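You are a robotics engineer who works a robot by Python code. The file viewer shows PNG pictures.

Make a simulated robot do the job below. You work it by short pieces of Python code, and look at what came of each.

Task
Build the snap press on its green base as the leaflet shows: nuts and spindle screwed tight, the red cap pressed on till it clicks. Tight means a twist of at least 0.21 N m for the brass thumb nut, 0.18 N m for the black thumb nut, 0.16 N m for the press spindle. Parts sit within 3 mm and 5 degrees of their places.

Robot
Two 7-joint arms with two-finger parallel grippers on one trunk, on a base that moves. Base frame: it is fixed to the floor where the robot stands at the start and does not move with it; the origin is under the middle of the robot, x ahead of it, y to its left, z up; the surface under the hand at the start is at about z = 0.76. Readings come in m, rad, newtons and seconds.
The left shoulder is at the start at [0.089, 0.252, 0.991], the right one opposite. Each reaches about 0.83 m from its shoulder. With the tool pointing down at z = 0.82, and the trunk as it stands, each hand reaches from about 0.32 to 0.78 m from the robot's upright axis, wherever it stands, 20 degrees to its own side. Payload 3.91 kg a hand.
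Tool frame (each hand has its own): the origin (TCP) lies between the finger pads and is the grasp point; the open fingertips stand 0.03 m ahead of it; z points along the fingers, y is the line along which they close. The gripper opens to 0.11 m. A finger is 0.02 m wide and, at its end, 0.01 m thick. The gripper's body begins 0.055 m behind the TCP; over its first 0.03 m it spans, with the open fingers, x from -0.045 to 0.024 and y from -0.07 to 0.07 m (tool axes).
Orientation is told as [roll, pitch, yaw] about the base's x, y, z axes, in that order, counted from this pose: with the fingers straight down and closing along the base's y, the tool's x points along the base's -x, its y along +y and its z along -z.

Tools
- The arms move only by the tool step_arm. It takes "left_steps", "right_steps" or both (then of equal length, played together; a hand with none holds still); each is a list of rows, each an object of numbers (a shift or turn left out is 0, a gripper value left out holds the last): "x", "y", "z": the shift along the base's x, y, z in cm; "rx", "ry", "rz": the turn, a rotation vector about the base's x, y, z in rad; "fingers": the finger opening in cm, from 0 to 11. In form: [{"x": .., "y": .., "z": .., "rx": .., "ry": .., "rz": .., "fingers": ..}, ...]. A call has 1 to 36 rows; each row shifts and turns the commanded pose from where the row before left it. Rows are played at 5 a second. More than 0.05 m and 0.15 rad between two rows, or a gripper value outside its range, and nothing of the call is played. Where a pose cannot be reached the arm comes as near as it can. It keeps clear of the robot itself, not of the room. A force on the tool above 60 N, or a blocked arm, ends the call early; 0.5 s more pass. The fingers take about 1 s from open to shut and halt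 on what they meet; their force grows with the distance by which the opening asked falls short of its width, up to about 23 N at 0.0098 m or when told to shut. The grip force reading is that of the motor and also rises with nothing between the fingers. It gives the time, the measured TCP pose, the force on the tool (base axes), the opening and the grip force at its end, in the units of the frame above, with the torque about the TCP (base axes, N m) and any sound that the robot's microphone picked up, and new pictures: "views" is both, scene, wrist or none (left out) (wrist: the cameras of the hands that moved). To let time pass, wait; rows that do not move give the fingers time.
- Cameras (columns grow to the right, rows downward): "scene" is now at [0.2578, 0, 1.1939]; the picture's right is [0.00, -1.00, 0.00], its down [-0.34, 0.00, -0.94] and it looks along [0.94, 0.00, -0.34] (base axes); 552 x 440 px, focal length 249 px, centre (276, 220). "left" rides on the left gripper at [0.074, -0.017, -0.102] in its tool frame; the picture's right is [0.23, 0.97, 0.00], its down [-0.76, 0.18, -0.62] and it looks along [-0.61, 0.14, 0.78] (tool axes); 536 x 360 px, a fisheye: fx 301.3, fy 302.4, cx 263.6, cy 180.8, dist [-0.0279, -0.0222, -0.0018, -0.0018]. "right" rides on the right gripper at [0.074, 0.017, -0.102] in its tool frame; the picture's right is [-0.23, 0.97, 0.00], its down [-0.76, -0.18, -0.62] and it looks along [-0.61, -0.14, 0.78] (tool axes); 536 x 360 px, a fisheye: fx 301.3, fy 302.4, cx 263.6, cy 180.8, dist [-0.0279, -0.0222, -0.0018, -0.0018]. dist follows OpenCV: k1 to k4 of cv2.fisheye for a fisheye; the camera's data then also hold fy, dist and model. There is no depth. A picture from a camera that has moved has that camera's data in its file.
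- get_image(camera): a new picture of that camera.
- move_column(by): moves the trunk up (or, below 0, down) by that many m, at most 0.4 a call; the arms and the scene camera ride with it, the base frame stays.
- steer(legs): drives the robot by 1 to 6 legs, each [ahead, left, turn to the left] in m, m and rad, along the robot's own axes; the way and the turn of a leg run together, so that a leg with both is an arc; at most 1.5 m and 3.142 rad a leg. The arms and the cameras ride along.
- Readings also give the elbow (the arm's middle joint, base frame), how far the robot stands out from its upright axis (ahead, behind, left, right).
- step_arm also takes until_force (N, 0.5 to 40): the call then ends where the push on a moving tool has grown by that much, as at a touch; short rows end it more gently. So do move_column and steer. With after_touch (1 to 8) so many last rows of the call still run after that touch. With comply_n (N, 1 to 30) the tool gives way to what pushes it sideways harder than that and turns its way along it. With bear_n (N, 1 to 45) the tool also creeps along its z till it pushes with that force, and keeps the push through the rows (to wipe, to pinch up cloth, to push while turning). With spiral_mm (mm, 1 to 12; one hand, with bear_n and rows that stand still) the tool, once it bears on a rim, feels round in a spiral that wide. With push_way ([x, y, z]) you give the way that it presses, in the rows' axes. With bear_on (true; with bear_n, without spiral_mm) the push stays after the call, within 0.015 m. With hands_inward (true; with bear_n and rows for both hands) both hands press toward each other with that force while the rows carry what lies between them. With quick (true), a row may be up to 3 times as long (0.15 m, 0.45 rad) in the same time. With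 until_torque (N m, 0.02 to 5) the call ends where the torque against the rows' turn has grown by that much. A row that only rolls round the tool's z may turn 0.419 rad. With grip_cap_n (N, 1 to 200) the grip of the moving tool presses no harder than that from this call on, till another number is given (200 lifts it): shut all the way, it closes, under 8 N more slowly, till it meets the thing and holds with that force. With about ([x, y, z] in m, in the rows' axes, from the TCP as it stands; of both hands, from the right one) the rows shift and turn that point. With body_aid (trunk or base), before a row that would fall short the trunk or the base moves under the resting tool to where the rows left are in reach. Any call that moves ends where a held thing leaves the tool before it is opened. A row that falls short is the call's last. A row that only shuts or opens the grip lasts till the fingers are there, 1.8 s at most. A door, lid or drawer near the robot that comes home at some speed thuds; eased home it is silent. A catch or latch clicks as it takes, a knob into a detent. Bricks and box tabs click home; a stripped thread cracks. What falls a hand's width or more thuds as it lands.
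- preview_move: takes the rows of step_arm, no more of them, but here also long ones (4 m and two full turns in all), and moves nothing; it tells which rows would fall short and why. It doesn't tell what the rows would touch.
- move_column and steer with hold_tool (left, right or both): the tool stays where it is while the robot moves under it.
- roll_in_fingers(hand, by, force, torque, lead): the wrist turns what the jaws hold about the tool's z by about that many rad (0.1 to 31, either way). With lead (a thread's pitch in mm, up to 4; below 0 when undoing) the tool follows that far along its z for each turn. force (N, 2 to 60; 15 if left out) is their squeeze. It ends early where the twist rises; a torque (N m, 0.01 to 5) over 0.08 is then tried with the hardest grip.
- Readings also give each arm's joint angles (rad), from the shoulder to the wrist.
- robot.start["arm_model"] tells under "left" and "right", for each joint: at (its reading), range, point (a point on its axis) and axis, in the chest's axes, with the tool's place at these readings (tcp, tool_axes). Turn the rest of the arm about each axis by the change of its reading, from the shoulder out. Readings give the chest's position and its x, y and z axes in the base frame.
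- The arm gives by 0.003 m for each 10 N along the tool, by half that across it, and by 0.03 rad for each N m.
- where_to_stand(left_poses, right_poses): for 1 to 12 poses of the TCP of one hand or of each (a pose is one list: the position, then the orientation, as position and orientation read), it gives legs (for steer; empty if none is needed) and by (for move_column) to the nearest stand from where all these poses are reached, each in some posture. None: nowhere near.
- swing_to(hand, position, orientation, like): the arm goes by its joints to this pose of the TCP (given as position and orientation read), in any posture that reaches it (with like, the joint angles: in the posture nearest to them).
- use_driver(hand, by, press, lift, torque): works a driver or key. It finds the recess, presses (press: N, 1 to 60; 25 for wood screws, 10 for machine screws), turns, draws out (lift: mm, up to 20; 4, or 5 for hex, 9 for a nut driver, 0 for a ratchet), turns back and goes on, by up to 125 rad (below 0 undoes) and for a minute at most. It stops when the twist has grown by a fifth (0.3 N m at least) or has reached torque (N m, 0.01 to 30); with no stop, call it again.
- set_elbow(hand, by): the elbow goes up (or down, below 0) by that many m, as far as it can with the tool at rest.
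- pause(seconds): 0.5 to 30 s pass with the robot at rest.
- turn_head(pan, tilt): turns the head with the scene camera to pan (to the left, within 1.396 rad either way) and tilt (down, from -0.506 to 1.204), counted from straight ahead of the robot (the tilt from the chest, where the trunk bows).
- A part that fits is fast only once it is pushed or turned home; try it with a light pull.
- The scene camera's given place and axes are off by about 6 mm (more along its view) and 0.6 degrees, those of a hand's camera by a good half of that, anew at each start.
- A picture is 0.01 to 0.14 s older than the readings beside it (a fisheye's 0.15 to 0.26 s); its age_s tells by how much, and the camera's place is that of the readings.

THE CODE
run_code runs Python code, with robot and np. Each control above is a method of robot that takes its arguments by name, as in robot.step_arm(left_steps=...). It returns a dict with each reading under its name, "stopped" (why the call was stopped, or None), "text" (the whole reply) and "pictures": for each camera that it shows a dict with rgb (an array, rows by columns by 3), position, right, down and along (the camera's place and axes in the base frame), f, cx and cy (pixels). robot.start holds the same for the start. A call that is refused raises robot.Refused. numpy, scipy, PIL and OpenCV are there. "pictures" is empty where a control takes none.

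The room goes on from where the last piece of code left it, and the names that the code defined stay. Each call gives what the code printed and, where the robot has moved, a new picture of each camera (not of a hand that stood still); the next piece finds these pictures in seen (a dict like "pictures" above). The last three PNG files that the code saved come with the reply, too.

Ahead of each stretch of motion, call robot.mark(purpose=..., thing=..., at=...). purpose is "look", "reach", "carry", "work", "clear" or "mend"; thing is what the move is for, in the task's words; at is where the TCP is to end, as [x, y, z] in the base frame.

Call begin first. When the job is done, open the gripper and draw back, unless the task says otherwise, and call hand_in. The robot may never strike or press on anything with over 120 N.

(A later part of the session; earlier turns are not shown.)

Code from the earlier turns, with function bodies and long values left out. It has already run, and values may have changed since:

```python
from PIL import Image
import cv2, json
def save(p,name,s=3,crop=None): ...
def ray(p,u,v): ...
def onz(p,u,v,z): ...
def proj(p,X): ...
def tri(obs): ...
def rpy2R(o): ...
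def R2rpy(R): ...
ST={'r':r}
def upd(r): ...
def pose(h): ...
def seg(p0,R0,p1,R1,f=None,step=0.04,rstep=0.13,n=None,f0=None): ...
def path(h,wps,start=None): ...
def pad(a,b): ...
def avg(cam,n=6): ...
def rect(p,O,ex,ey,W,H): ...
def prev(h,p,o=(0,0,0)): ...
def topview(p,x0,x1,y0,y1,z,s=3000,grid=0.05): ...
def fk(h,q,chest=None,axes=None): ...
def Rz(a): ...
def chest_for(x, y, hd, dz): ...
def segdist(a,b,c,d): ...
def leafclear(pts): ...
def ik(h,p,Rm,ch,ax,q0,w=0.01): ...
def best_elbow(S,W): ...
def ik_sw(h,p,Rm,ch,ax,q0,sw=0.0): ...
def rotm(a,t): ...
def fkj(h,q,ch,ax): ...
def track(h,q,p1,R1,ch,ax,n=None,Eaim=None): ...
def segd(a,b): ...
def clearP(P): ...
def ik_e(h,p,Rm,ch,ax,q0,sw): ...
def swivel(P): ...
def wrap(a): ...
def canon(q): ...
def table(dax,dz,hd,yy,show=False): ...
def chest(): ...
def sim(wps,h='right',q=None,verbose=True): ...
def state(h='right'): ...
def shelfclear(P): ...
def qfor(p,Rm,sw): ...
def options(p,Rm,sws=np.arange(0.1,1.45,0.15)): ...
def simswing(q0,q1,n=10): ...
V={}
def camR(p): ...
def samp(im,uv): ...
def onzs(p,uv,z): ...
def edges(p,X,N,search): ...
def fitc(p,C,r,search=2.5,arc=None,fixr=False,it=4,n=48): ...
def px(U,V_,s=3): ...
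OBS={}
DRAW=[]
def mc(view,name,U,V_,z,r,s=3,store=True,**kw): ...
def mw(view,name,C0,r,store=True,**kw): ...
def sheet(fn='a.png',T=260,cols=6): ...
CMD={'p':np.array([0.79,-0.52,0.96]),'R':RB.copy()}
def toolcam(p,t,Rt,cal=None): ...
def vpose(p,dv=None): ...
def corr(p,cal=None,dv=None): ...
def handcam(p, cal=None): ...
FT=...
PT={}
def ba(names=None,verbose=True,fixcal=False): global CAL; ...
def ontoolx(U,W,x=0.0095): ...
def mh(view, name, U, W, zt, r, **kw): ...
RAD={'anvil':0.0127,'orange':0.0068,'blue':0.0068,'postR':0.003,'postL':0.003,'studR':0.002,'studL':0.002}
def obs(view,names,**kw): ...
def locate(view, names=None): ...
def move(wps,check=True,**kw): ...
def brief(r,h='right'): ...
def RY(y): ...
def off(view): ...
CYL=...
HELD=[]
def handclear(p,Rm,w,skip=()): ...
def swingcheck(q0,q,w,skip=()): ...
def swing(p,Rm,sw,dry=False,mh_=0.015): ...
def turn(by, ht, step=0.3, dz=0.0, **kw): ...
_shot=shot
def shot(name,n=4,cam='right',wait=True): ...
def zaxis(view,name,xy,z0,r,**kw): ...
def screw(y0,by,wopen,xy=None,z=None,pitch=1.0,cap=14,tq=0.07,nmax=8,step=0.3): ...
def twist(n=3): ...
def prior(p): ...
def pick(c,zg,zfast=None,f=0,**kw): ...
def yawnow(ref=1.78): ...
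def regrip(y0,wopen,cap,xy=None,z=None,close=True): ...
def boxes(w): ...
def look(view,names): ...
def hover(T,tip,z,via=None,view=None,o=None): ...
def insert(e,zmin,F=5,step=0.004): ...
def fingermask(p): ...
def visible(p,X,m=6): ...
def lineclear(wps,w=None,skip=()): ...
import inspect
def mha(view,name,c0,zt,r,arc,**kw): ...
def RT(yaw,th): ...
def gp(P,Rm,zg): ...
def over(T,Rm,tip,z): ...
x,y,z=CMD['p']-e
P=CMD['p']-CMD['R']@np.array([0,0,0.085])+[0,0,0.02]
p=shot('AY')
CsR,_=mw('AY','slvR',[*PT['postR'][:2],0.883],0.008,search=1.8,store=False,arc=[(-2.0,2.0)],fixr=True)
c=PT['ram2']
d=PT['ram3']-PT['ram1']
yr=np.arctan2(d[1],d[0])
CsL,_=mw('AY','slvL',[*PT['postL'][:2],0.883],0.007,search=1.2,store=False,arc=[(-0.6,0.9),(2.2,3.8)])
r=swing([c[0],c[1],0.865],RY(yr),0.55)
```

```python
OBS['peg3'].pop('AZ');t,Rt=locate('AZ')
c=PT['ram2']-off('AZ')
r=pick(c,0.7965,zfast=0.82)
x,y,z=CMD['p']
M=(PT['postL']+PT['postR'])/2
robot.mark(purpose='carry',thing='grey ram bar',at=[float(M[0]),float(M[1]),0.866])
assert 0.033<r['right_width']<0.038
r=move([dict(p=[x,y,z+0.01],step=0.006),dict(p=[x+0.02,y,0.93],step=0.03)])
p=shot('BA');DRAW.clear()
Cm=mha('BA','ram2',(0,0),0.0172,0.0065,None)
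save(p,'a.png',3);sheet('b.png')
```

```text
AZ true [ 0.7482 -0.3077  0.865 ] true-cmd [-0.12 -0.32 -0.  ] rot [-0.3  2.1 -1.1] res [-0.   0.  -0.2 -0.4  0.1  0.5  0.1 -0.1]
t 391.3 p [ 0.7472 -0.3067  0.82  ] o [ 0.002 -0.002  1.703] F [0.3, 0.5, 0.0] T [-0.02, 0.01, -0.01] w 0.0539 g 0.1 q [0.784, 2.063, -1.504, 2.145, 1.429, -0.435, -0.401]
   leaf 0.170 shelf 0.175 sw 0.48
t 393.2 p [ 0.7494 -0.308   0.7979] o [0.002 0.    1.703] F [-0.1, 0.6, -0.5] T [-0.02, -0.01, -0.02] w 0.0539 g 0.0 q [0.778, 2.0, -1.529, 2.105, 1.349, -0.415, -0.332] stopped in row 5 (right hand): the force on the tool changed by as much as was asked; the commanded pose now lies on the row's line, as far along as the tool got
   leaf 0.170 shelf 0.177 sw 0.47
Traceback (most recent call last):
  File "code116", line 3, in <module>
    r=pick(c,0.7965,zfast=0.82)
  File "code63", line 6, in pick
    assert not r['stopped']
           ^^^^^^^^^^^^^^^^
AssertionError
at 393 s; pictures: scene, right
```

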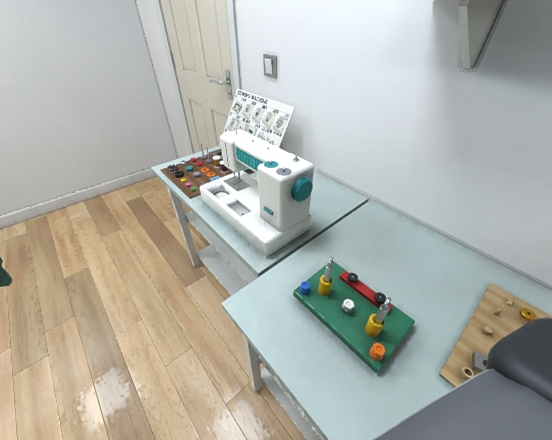

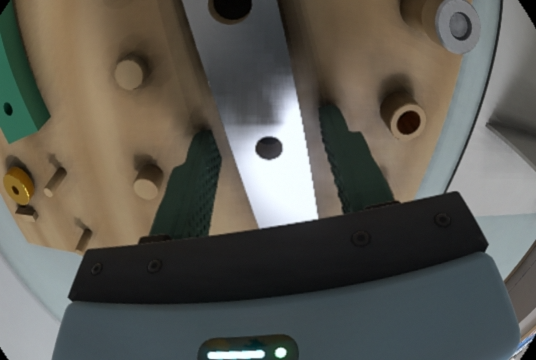

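```python
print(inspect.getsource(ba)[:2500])
def tri(obs_):
    A=[];b=[]
    for v,uv in obs_.items():
        o,d=ray(corr(V[v]),*uv);d=d/np.linalg.norm(d);Pm=np.eye(3)-np.outer(d,d);A.append(Pm);b.append(Pm@o)
    X=np.linalg.lstsq(np.vstack(A),np.hstack(b),rcond=None)[0]
    return X,{v:(proj(corr(V[v]),X)[0]-uv).round(1) for v,uv in obs_.items()}
for n in ('washer1','washer2','ram2','ram3','brass2'):
    print(n,tri(OBS[n]))
# board corner (far left) in two views
print(tri({'AP':px(592,490),'AZ':px(160,598)}))
print(tri({'AS':px(524,176),'AV':px(733,291)}))
```

```text
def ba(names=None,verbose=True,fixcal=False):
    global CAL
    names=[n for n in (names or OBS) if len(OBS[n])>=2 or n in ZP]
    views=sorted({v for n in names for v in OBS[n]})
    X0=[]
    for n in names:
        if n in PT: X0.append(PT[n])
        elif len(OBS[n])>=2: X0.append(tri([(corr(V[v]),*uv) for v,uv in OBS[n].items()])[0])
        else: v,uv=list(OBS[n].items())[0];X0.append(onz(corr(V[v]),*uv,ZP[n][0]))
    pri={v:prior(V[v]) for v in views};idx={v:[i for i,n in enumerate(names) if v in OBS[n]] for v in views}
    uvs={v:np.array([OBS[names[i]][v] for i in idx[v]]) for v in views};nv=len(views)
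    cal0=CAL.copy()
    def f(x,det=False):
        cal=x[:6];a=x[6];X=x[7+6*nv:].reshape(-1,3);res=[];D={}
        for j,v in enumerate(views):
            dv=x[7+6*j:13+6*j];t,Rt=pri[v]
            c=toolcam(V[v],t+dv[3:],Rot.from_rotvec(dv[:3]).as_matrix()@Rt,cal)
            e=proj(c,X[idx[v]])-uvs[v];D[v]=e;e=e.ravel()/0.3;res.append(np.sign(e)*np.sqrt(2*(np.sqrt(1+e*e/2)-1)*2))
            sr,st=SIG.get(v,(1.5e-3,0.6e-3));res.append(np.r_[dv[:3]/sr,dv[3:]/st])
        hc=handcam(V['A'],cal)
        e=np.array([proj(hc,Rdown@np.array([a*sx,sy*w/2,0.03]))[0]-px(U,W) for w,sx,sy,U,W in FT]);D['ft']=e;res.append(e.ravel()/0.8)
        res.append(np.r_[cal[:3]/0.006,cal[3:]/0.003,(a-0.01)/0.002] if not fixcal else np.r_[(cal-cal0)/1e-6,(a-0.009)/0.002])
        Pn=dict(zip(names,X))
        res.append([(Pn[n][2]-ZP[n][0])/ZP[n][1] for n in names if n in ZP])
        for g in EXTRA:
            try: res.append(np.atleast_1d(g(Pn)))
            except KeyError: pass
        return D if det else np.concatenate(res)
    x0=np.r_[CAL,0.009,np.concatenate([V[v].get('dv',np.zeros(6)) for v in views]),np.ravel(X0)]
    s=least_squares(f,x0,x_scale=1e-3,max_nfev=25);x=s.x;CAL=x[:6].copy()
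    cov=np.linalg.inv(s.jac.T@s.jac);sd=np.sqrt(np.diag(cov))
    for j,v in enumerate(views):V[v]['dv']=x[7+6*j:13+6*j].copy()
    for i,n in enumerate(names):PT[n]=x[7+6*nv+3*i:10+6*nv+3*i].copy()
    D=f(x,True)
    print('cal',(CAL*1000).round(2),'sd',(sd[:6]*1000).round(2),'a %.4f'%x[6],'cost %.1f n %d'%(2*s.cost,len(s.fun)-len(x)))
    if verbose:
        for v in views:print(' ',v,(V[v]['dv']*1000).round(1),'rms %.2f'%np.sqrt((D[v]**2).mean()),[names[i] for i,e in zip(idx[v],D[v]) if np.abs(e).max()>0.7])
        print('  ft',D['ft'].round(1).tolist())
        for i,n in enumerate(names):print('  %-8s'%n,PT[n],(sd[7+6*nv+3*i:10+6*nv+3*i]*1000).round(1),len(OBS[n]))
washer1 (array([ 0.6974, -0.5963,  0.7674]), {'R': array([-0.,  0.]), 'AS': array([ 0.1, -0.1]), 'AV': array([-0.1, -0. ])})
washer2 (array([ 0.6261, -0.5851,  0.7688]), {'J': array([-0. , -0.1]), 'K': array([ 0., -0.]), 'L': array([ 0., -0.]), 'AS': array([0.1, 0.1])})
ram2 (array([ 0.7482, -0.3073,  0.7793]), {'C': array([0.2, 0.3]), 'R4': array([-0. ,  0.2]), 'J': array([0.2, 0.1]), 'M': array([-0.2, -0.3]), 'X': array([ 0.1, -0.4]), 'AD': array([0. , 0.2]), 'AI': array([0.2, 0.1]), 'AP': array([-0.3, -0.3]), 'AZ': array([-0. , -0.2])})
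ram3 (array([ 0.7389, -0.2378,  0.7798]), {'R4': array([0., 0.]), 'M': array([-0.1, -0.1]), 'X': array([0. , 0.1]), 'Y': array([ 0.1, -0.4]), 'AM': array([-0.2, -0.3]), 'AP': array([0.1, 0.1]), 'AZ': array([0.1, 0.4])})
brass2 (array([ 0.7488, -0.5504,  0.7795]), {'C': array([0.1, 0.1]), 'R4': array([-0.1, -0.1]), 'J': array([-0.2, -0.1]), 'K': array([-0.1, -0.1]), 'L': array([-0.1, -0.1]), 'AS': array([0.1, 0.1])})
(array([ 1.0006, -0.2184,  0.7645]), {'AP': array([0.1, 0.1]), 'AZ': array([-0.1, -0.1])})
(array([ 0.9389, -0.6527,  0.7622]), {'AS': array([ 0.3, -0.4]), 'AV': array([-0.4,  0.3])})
at 393 s; pictures: none, as the robot has not moved
```

```python
_tri=tri
def tri(o):
    if isinstance(o,dict): return _tri(o)
    A=[];b=[]
    for p_,u,v in o:
        o_,d=ray(p_,u,v);d=d/np.linalg.norm(d);Pm=np.eye(3)-np.outer(d,d);A.append(Pm);b.append(Pm@o_)
    X=np.linalg.lstsq(np.vstack(A),np.hstack(b),rcond=None)[0];return X,None
p=_shot('BA',6,'right');DRAW.clear()
for n in ['ram2','g3','brass1']: mw('BA',n,PT[n],RAD[n],search=2.5)
mw('BA','ram1',PT['ram1'],RAD['ram1'],search=2.5,arc=[(0.3,3.0)],fixr=True)
t,Rt=locate('BA')
print(ST['r']['text'])
save(p,'a.png',3);sheet('b.png');print(FT)
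```

```text
BA cam-tcp - cmd [ 0.  -1.5 -0.8] read - cmd [ 1.  -0.9  0. ] rot [ 0.3  0.3 -1.2] [-0.3  2.  -1. ]
BA  ram2     [ 0.7482 -0.307   0.7793] r 0.0066 e 0.05
BA  g3       [ 0.8974 -0.3579  0.7821] r 0.0045 e 0.08
BA  brass1   [ 0.9387 -0.296   0.7793] r 0.0040 e 0.11
BA  ram1     [ 0.7576 -0.3759  0.7793] r 0.0083 e 0.07
BA true [ 0.7486 -0.3082  0.7978] true-cmd [ 0.15 -1.08 -0.09] rot [ 0.1  1.2 -0.1] res [ 0.1  0.1  0.1 -0.8 -0.3  0.2  0.4  0.3]
clock: 393.2
left_position: [0.1914, 0.2857, 1.1167]
left_orientation: [-0.004, 0.154, -0.595]
left_force: [0.2, -0.4, 0.4]
left_wrist_torque: [-0.03, -0.04, 0.0]
left_width: 0.1099
left_gripper_force: 0.0
left_joint angles: [2.414, 0.74, -1.649, 2.011, 1.885, -1.768, -0.442]
left_elbow: [-0.0915, 0.2895, 1.2781]
right_position: [0.7494, -0.308, 0.7979]
right_orientation: [0.002, 0.0, 1.703]
right_force: [-0.1, 0.6, -0.5]
right_wrist_torque: [-0.02, -0.01, -0.02]
right_width: 0.0539
right_gripper_force: 0.0
right_joint angles: [0.778, 2.0, -1.529, 2.105, 1.349, -0.415, -0.332]
right_elbow: [0.6958, -0.4167, 1.2725]
right joints allow a turn about the tool's z of: [3.491, -5.934]
trunk travel left (down, up): [-0.428, 0.086]
robot x, y, heading: [0.1808, -0.1804, 1.105]
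stands out: [0.49, 0.28, 0.52, 0.644]
chest position: [0.1979, -0.1461, 1.1748]
chest axes: [[0.4093, 0.8195, -0.4011], [-0.8946, 0.4468, -0.0001], [0.1792, 0.3589, 0.916]]
head pan, tilt: [-0.4, 0.7]
stopped in row 5 (right hand): the force on the tool changed by as much as was asked; the commanded pose now lies on the row's line, as far along as the tool got
[(0.11, 1, -1, 492, 425), (0.11, -1, -1, 529, 505), (0.11, 1, 1, 1116, 297), (0.11, -1, 1, 1119, 397), (0.034, 1, -1, 686, 378), (0.034, 1, 1, 896, 334)]
at 393 s; pictures: a.png, b.png
```

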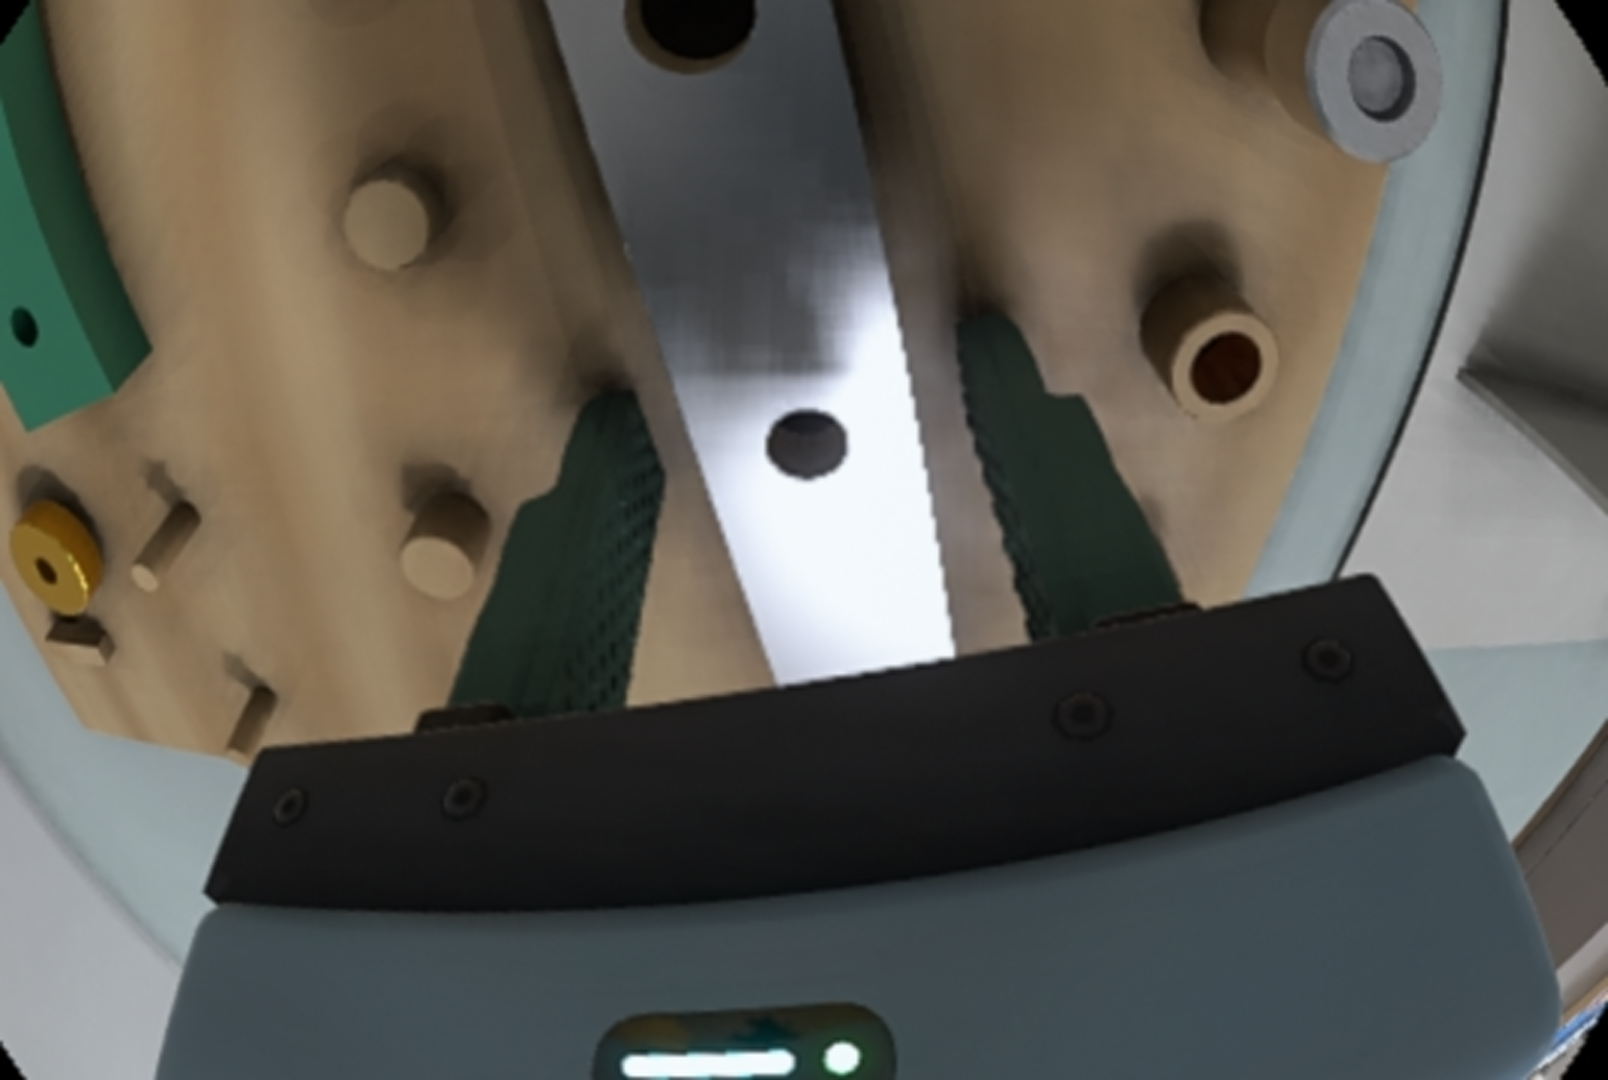

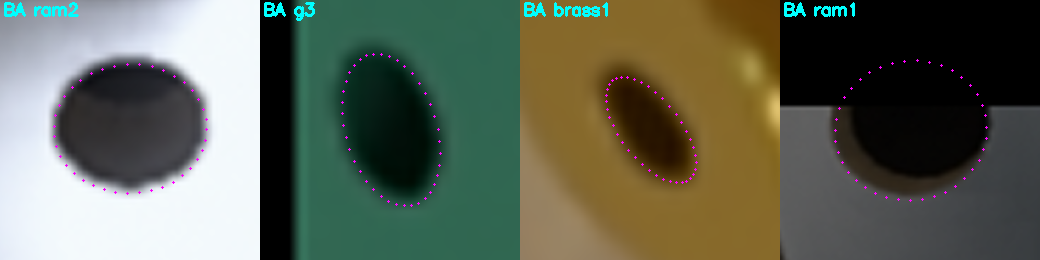

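```python
x,y,z=CMD['p']
r=move([dict(p=[x,y,z+0.001]),dict(f=0)])
x,y,z=CMD['p'];zb=z-0.7793
M=(PT['postL']+PT['postR'])/2
robot.mark(purpose='carry',thing='grey ram bar',at=[float(M[0]),float(M[1]),0.867])
assert 0.033<r['right_width']<0.038
r=move([dict(p=[x,y,z+0.01],step=0.006),dict(p=[x+0.035,y,0.95],step=0.03)])
p=shot('BB');DRAW.clear()
Cm=mha('BB','ram2',(0,0),zb,0.0065,None)
Ce=mha('BB','ram1',(0.07,0),zb,0.0084,[(-1.4,1.4)],fixr=True)
save(p,'a.png',3);sheet('b.png');print(ST['r']['right_force'],ST['r']['right_wrist_torque'])
```

```text
t 394.1 p [ 0.7485 -0.3065  0.7999] o [0.002 0.    1.703] F [0.0, -1.0, -0.8] T [-0.06, 0.07, -0.02] w 0.0359 g 22.8 q [0.777, 2.002, -1.524, 2.108, 1.351, -0.419, -0.332]
   leaf 0.170 shelf 0.176 sw 0.47
t 396.0 p [ 0.7842 -0.3069  0.9515] o [0.002 0.    1.704] F [-0.6, -0.6, -2.3] T [0.0, 0.01, 0.03] w 0.0359 g 23.4 q [0.92, 2.361, -1.328, 2.149, 1.969, -0.737, -0.89]
   leaf 0.199 shelf 0.191 sw 0.67
BB cam-tcp - cmd [ 0.3  0.5 -1.1] read - cmd [0.9 0.1 1.2] rot [ 1.4  0.7 -0.8] [-0.3  2.  -1. ]
BB ram2 tool [ 0.     -0.0001  0.0196] r 0.0066 e 0.06
BB ram1 tool [ 0.0697 -0.0001  0.0196] r 0.0084 e 0.05
[0.2, -0.1, -2.2] [-0.04, -0.02, -0.01]
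at 396 s; pictures: scene, right, a.png, b.png
```

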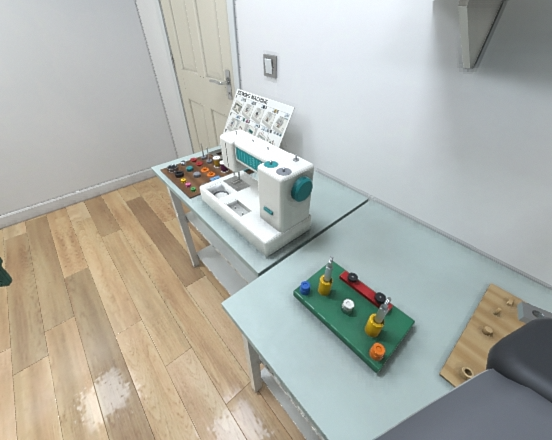

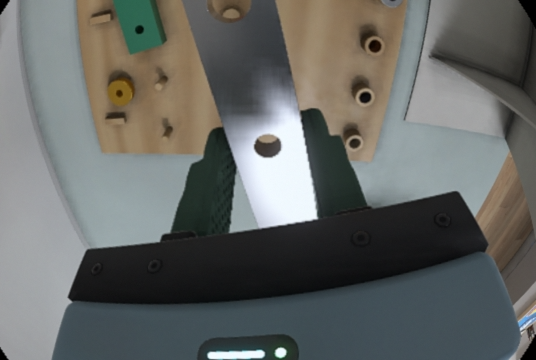

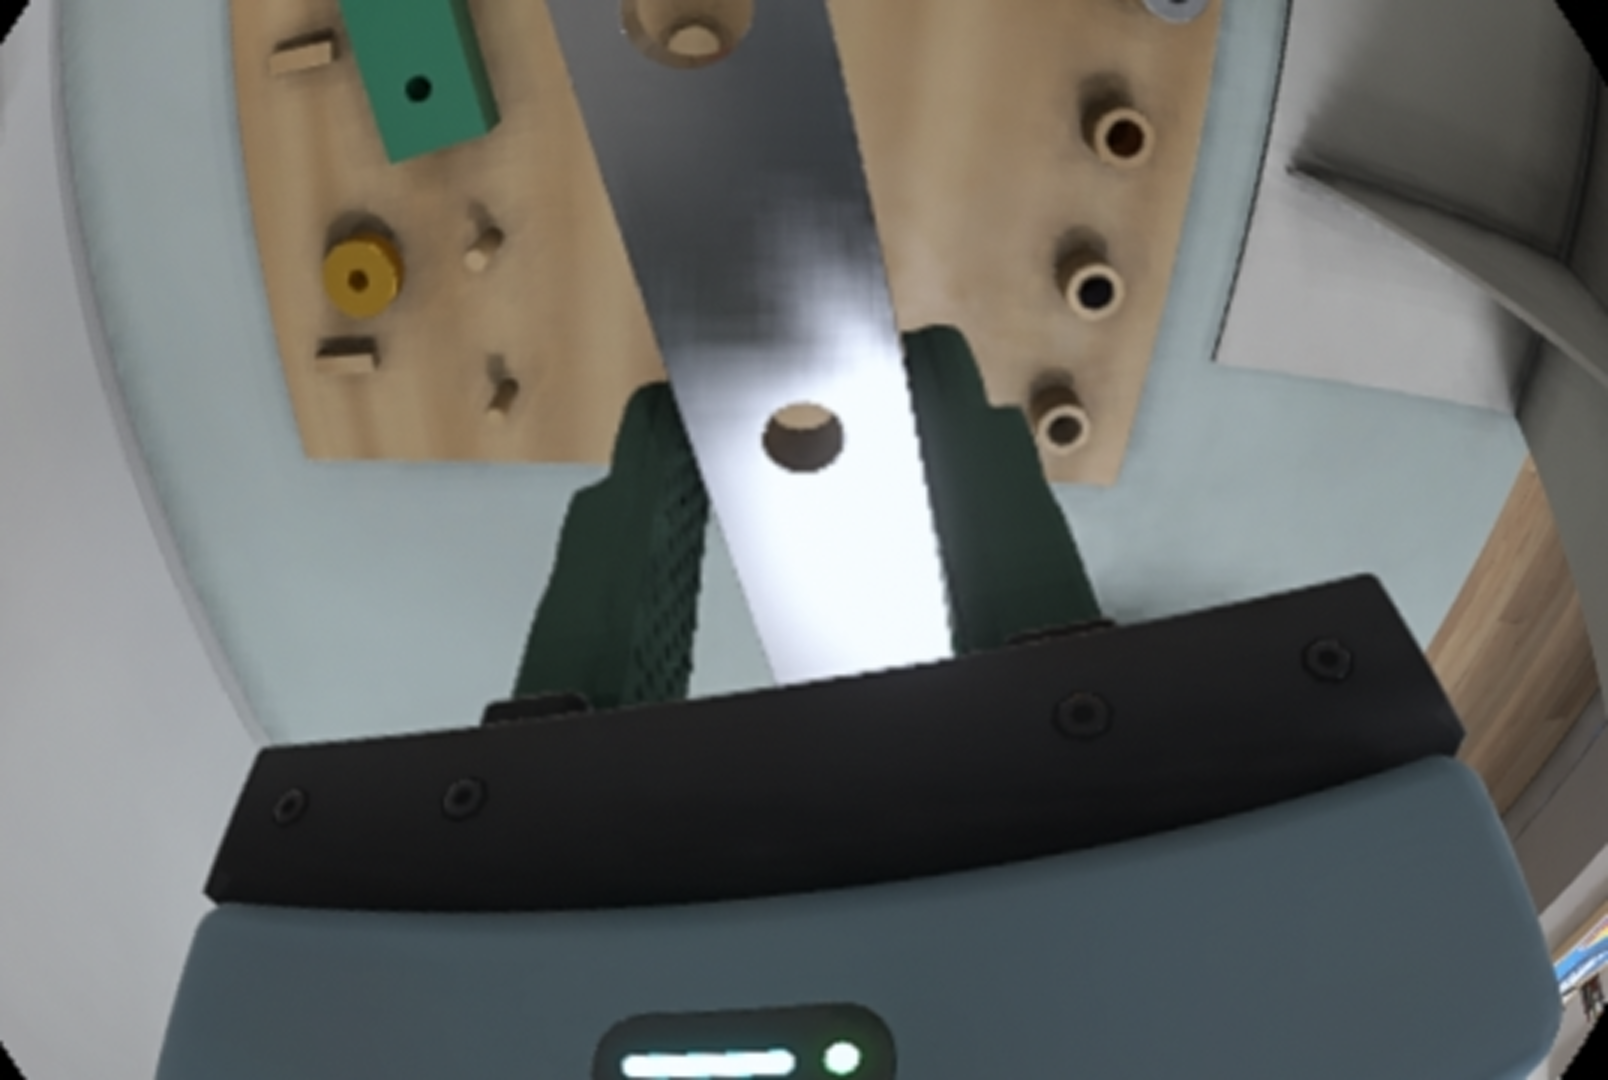

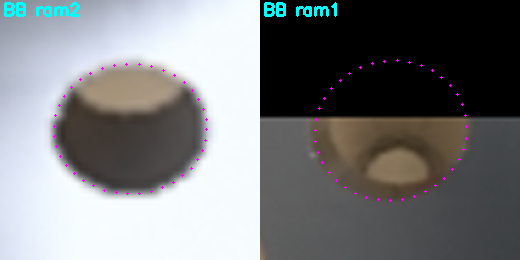

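```python
HELD.append(('ram',(-0.092,-0.018,0.019),(0.092,0.018,0.036)))
d=PT['postL']-PT['postR'];yp=np.arctan2(d[1],d[0]);print(yp,np.linalg.norm(d[:2]),M)
r=swing([M[0],M[1],0.995],RY(yp),1.05)
p=shot('BC');save(p,'a.png',3)
print(proj(corr(p),[PT['postL'],[*PT['postR'][:2],0.883],PT['postR'],PT['studL'],PT['studR']])*3+1)
```

```text
1.4311554071087413 0.1398211947433678 [0.6558 0.0434 0.9178]
swing leaf 0.187 sink 0.000 (0.0326, 'postL/ram') [-0.26  2.18  0.52  2.13  1.86 -1.13  0.52]
t 400.6 p [0.6575 0.0426 0.9955] o [-0.001  0.     1.428] F [0.0, -0.1, -2.0] T [-0.04, -0.03, 0.01] w 0.0359 g 23.2 q [-0.248, 2.197, 0.496, 2.133, 1.873, -1.108, 0.52]
   leaf 0.187 shelf 0.149 sw 1.03
BC cam-tcp - cmd [-0.5 -1.  -0.5] read - cmd [ 1.7 -0.8  0.6] rot [-0.8  0.8 -1. ] [ 0.8 -1.1 -3.2]
[[861.727  544.0684]
 [732.0436 -20.3293]
 [720.8785 -12.4472]
 [620.6366 324.6006]
 [548.0902 116.88  ]]
at 401 s; pictures: scene, right, a.png
```

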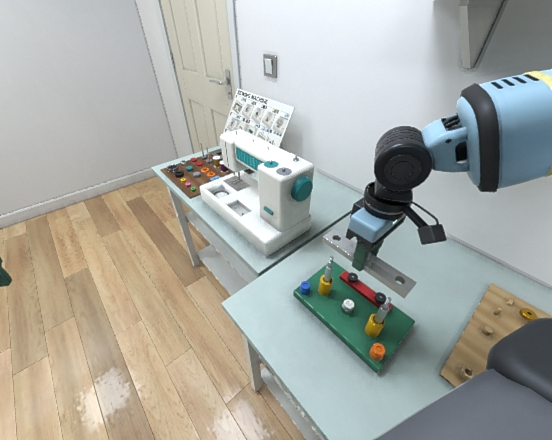

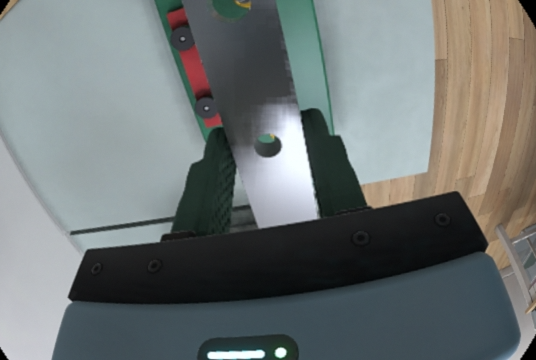

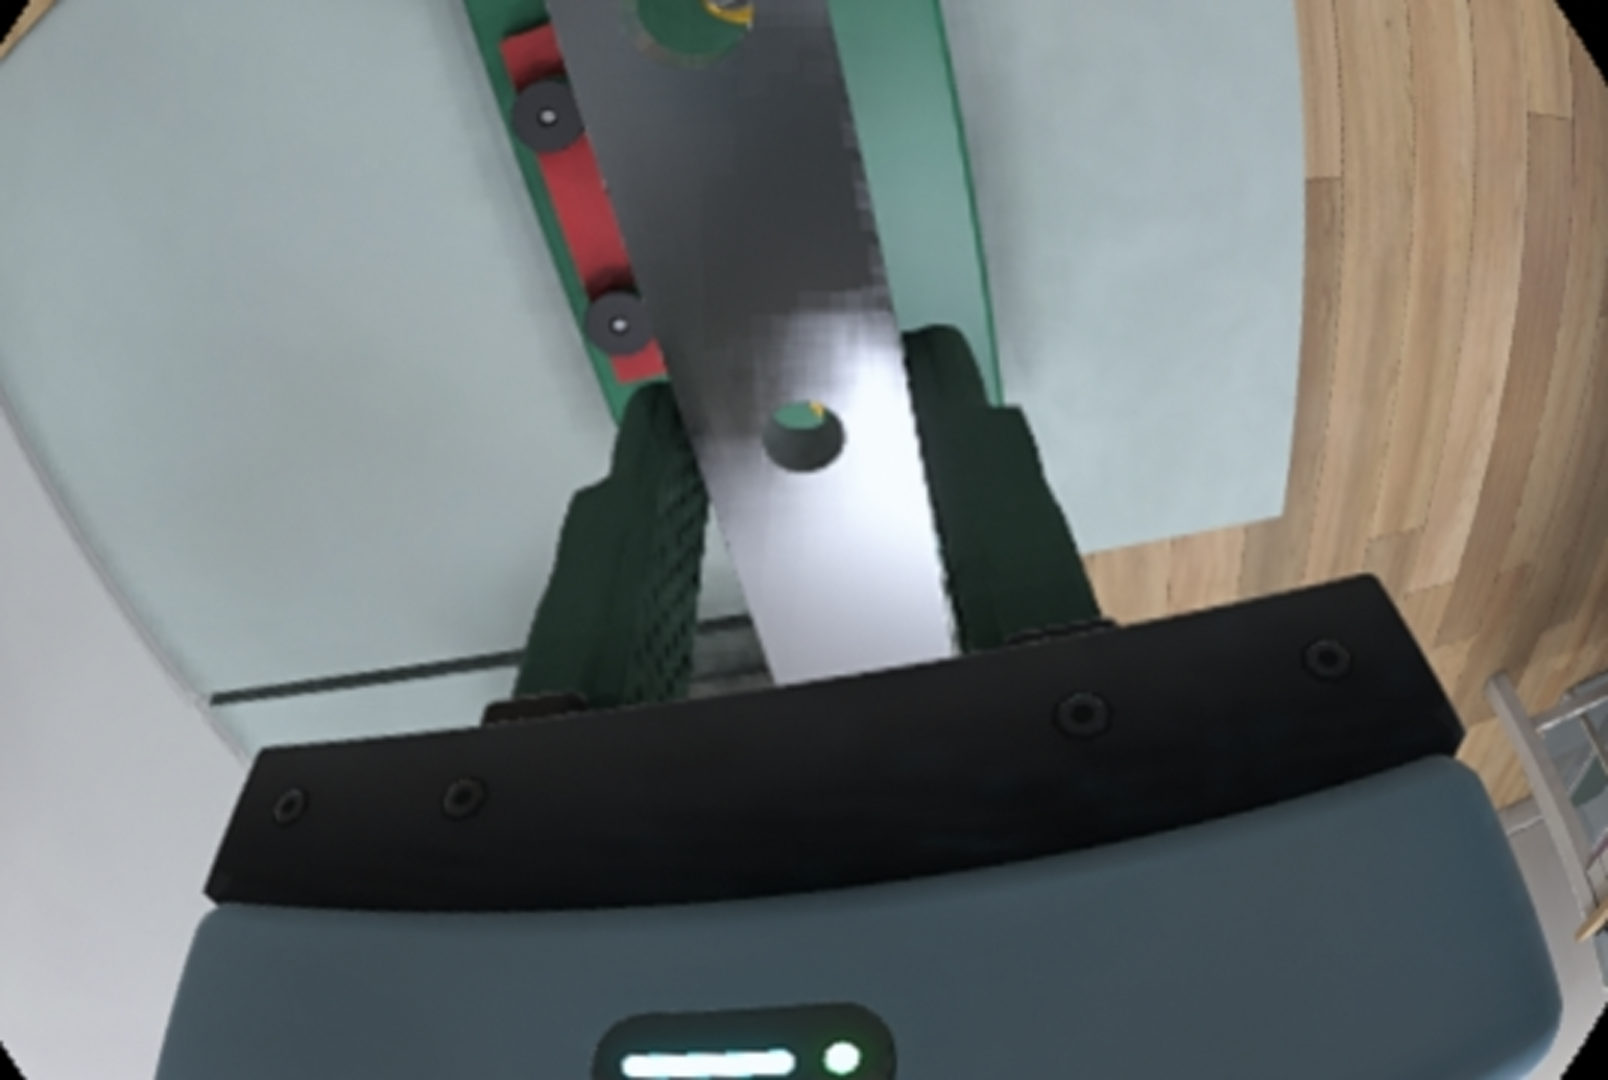

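```python
DRAW.clear()
for n in ('studL','studR'): mw('BC',n,PT[n],RAD[n],search=1.3)
t,Rt=locate('BC')
Cm=mha('BC','ram2',(0,0),zb,0.0065,None)
S=np.array([(CsR[0]+CsL[0])/2,(CsR[1]+CsL[1])/2]);print('sleeve mid - post mid',S-M[:2])
e=(t+Rt@Cm)[:2]-(0.5*M[:2]+0.5*S);print(e)
x,y=CMD['p'][:2]-e
r=move([dict(p=[x,y,0.96],step=0.018),dict(p=[x,y,0.926],step=0.008)],until_force=4)
p=shot('BD');save(p,'a.png',3)
for n in ('studL','studR'): mw('BD',n,PT[n],RAD[n],search=1.3)
t,Rt=locate('BD')
Cm=mha('BD','ram2',(0,0),zb,0.0065,None)
Ce=mha('BD','ram1',(0.07,0),zb,0.0084,[(-1.4,1.4)],fixr=True)
print('R',t+Rt@Ce-CsR,'L',t+Rt@(2*Cm-Ce)-CsL)
sheet('b.png')
```

```text
BC  studL    [0.7348 0.0725 0.8099] r 0.0018 e 0.07
BC  studR    [ 0.7235 -0.0067  0.8099] r 0.0019 e 0.08
BC true [0.6559 0.0433 0.995 ] true-cmd [ 0.12 -0.14 -0.01] rot [ 0.1 -0.  -1.8] res [-0.2  0.2  0.3 -0.1]
BC ram2 tool [ 0.0001 -0.0001  0.0196] r 0.0067 e 0.04
sleeve mid - post mid [-0.0004  0.0002]
[ 0.0004 -0.0003]
t 404.4 p [0.655  0.0433 0.925 ] o [-0.001  0.     1.428] F [-0.4, -1.1, -1.9] T [-0.03, 0.02, 0.03] w 0.0359 g 22.4 q [-0.421, 2.238, 0.456, 2.122, 1.726, -0.942, 0.597]
   leaf 0.183 shelf 0.157 sw 0.94
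BD cam-tcp - cmd [ 0.2 -0.  -0.8] read - cmd [ 0.  -0.1  1. ] rot [-1.7 -0.8 -1.4] [ 0.8 -1.1 -3.2]
BD  studL    [0.7342 0.0728 0.8099] r 0.0020 e 0.09
BD  studR    [ 0.7232 -0.0064  0.8099] r 0.0020 e 0.04
BD true [0.6556 0.0437 0.9261] true-cmd [ 0.23 -0.08  0.06] rot [-0.5 -1.1 -2.1] res [-0.1  0.1  0.1 -0.1]
BD ram2 tool [ 0.     -0.0001  0.0196] r 0.0066 e 0.04
BD ram1 tool [ 0.0698 -0.0001  0.0196] r 0.0084 e 0.09
R [0.0003 0.0007 0.0235] L [ 0.0003 -0.0008  0.0234]
at 405 s; pictures: scene, right, a.png, b.png
```

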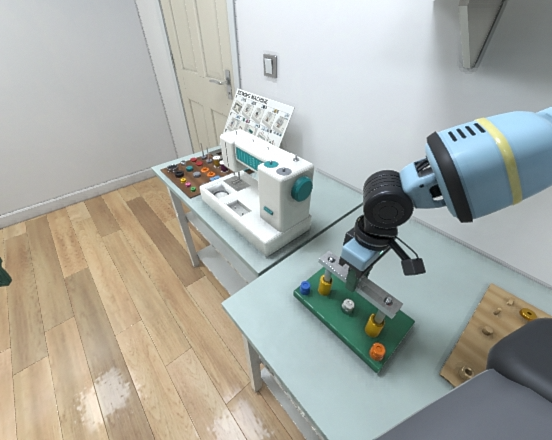

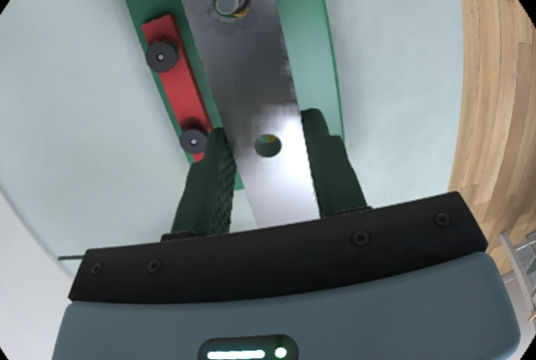

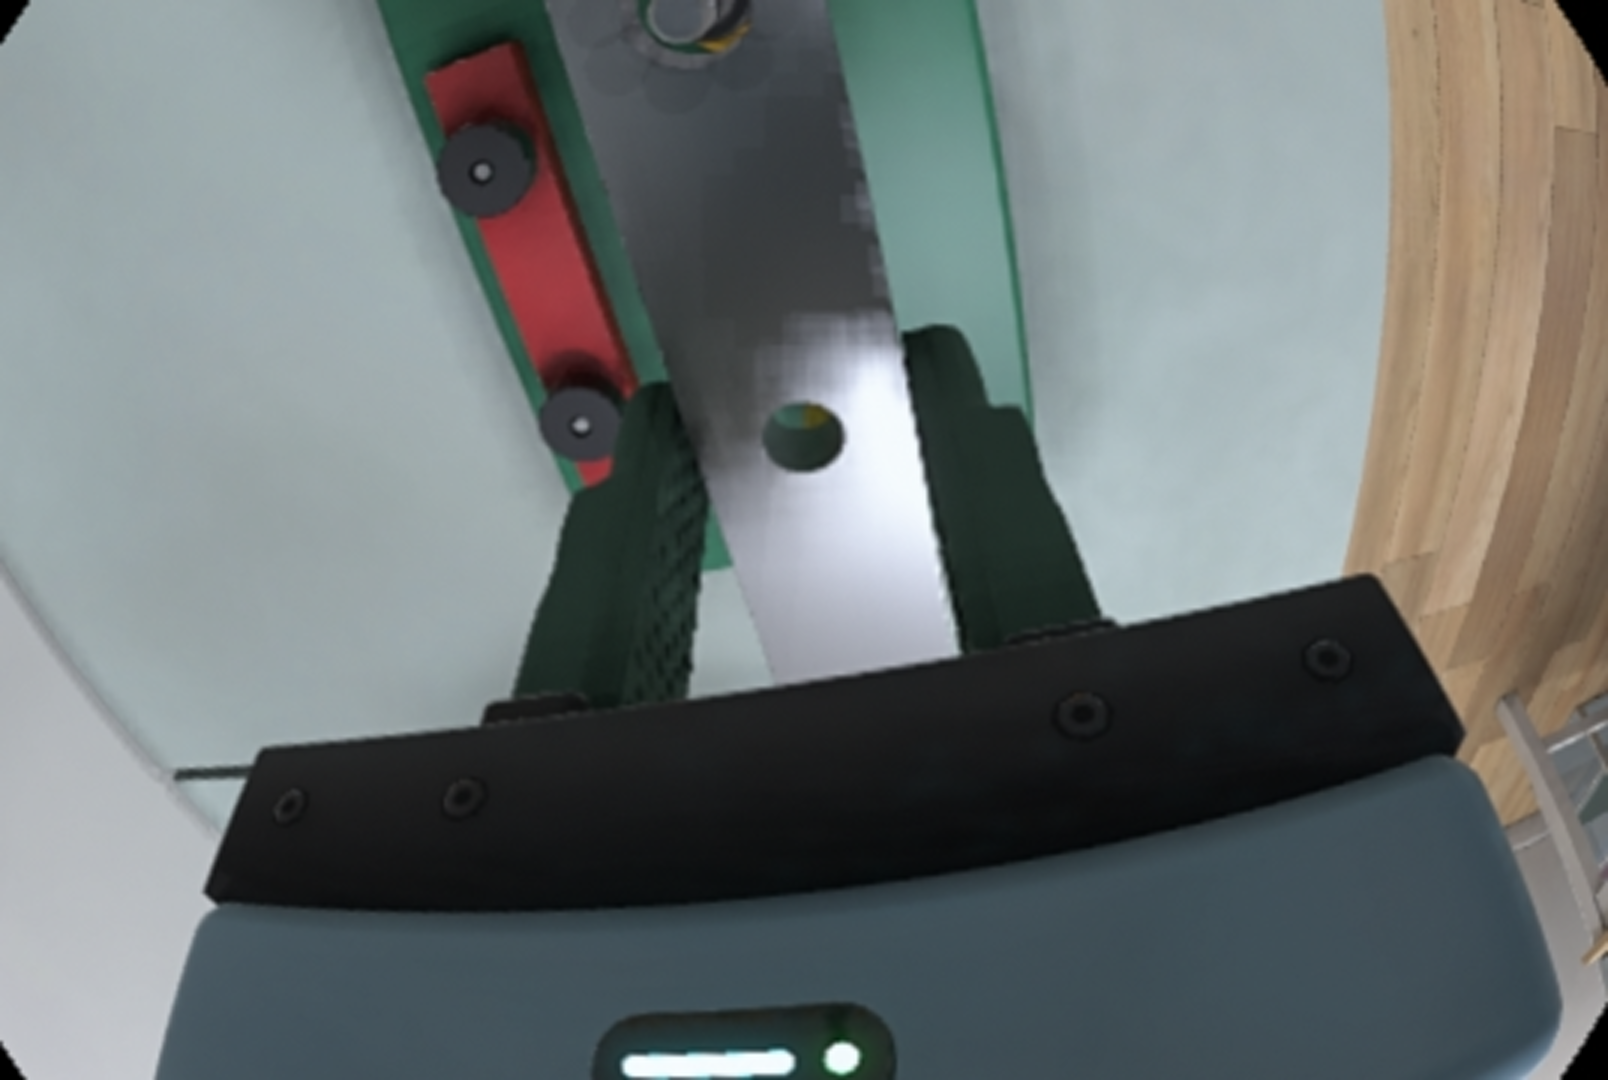

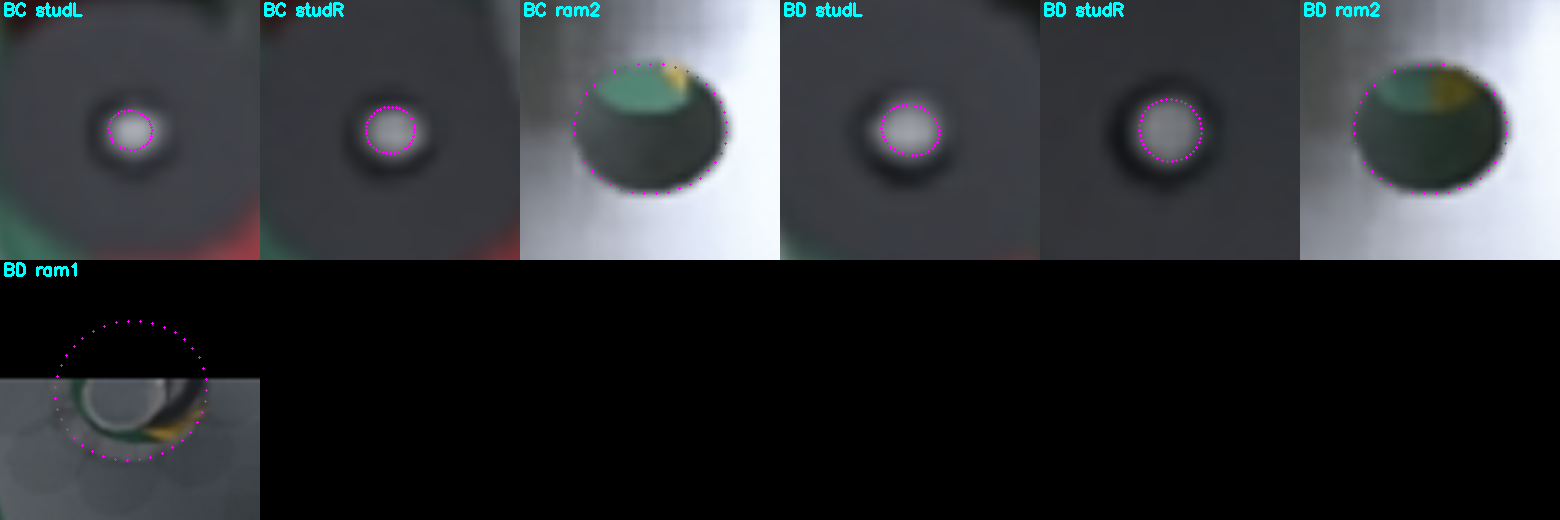

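```python
x,y=CMD['p'][:2]
r=move([dict(p=[x-0.0001,y,0.908],step=0.003),dict(p=[x-0.0001,y,0.878],step=0.01),dict(p=[x-0.0001,y,0.862],step=0.004)],until_force=6)
```

```text
t 409.1 p [0.655  0.0434 0.8672] o [-0.001 -0.001  1.428] F [-0.7, -0.5, -3.1] T [0.03, -0.01, 0.01] w 0.0359 g 22.8 q [-0.588, 2.286, 0.44, 2.072, 1.607, -0.813, 0.668] stopped in row 16 (right hand): the force on the tool changed by as much as was asked; the commanded pose now lies on the row's line, as far along as the tool got
   leaf 0.176 shelf 0.172 sw 0.86
at 409 s; pictures: scene, right
```

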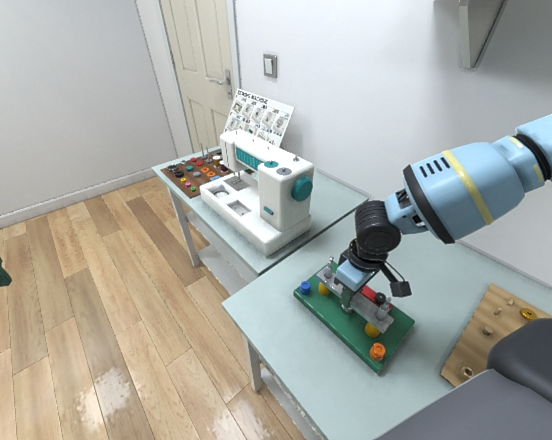

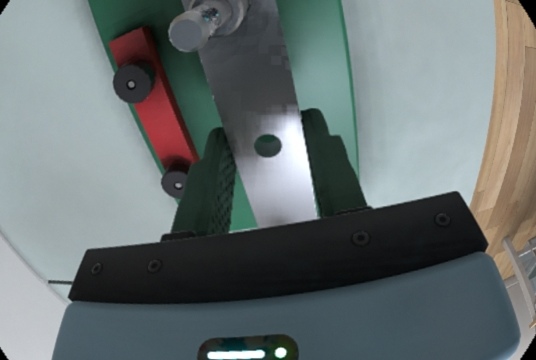

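```python
x,y=CMD['p'][:2]
robot.mark(purpose='clear',thing='grey ram bar',at=[float(x),float(y),0.975])
HELD.clear()
r=move([dict(f=4.8),dict(p=[x,y,0.975],step=0.03,f=3.8)])
p=shot('BE');DRAW.clear()
for n in ('studL','studR'): mw('BE',n,PT[n],RAD[n],search=1.3)
mw('BE','postL',PT['postL'],RAD['postL'],search=1.3)
t,Rt=locate('BE')
Cram,_=mw('BE','rammid',[M[0],M[1],0.8476],0.0065)
sheet('b.png')
tiles=[]
for v in V:
    p=V[v]
    if 'tcp' not in p: continue
    pc=corr(p);X=np.array([0.6716,-0.3736,0.795]);
    if (X-pc['position'])@pc['along']<0.05: continue
    u,w=proj(pc,X)[0];dist=np.linalg.norm(X-pc['position'])
    if 15<u<521 and 15<w<345 and dist<0.36 and w<249+(u-87)*(191-249)/(459-87)-8 or (470<u<521 and 15<w<345 and dist<0.36):
        h=0.035/dist*301;k=300/(2*h);Mx=np.array([[k,0,150-k*u],[0,k,150-k*w]]);im=cv2.warpAffine(p['rgb'],Mx,(300,300),flags=cv2.INTER_CUBIC);cv2.putText(im,v,(3,15),0,0.6,(0,255,255),2);tiles.append(im)
while len(tiles)%5: tiles.append(np.zeros((300,300,3),np.uint8))
Image.fromarray(np.vstack([np.hstack(tiles[i:i+5]) for i in range(0,len(tiles),5)])).save('a.png')
```

```text
t 410.9 p [0.6556 0.0431 0.9754] o [-0.001 -0.001  1.428] F [0.0, 0.9, -0.1] T [0.0, -0.05, 0.01] w 0.0377 g 0.0 q [-0.288, 2.21, 0.475, 2.136, 1.834, -1.054, 0.539]
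   leaf 0.186 shelf 0.151 sw 1.00
BE cam-tcp - cmd [-0.1 -0.1  0.7] read - cmd [ 0.4 -0.6  0.2] rot [ 0.2  0.5 -0. ] [ 0.8 -1.1 -3.2]
BE  studL    [0.7345 0.0731 0.8099] r 0.0020 e 0.04
BE  studR    [ 0.7237 -0.0058  0.8099] r 0.0019 e 0.04
BE  postL    [0.6654 0.1129 0.9178] r 0.0028 e 0.12
BE true [0.6553 0.0433 0.9752] true-cmd [ 0.07 -0.48  0.22] rot [ 0.3  0.  -1.9] res [-0.  -0.2  0.1 -0.1 -0.1  0.1]
BE  rammid   [0.6556 0.0433 0.8476] r 0.0065 e 0.10
at 411 s; pictures: scene, right, b.png, a.png
```

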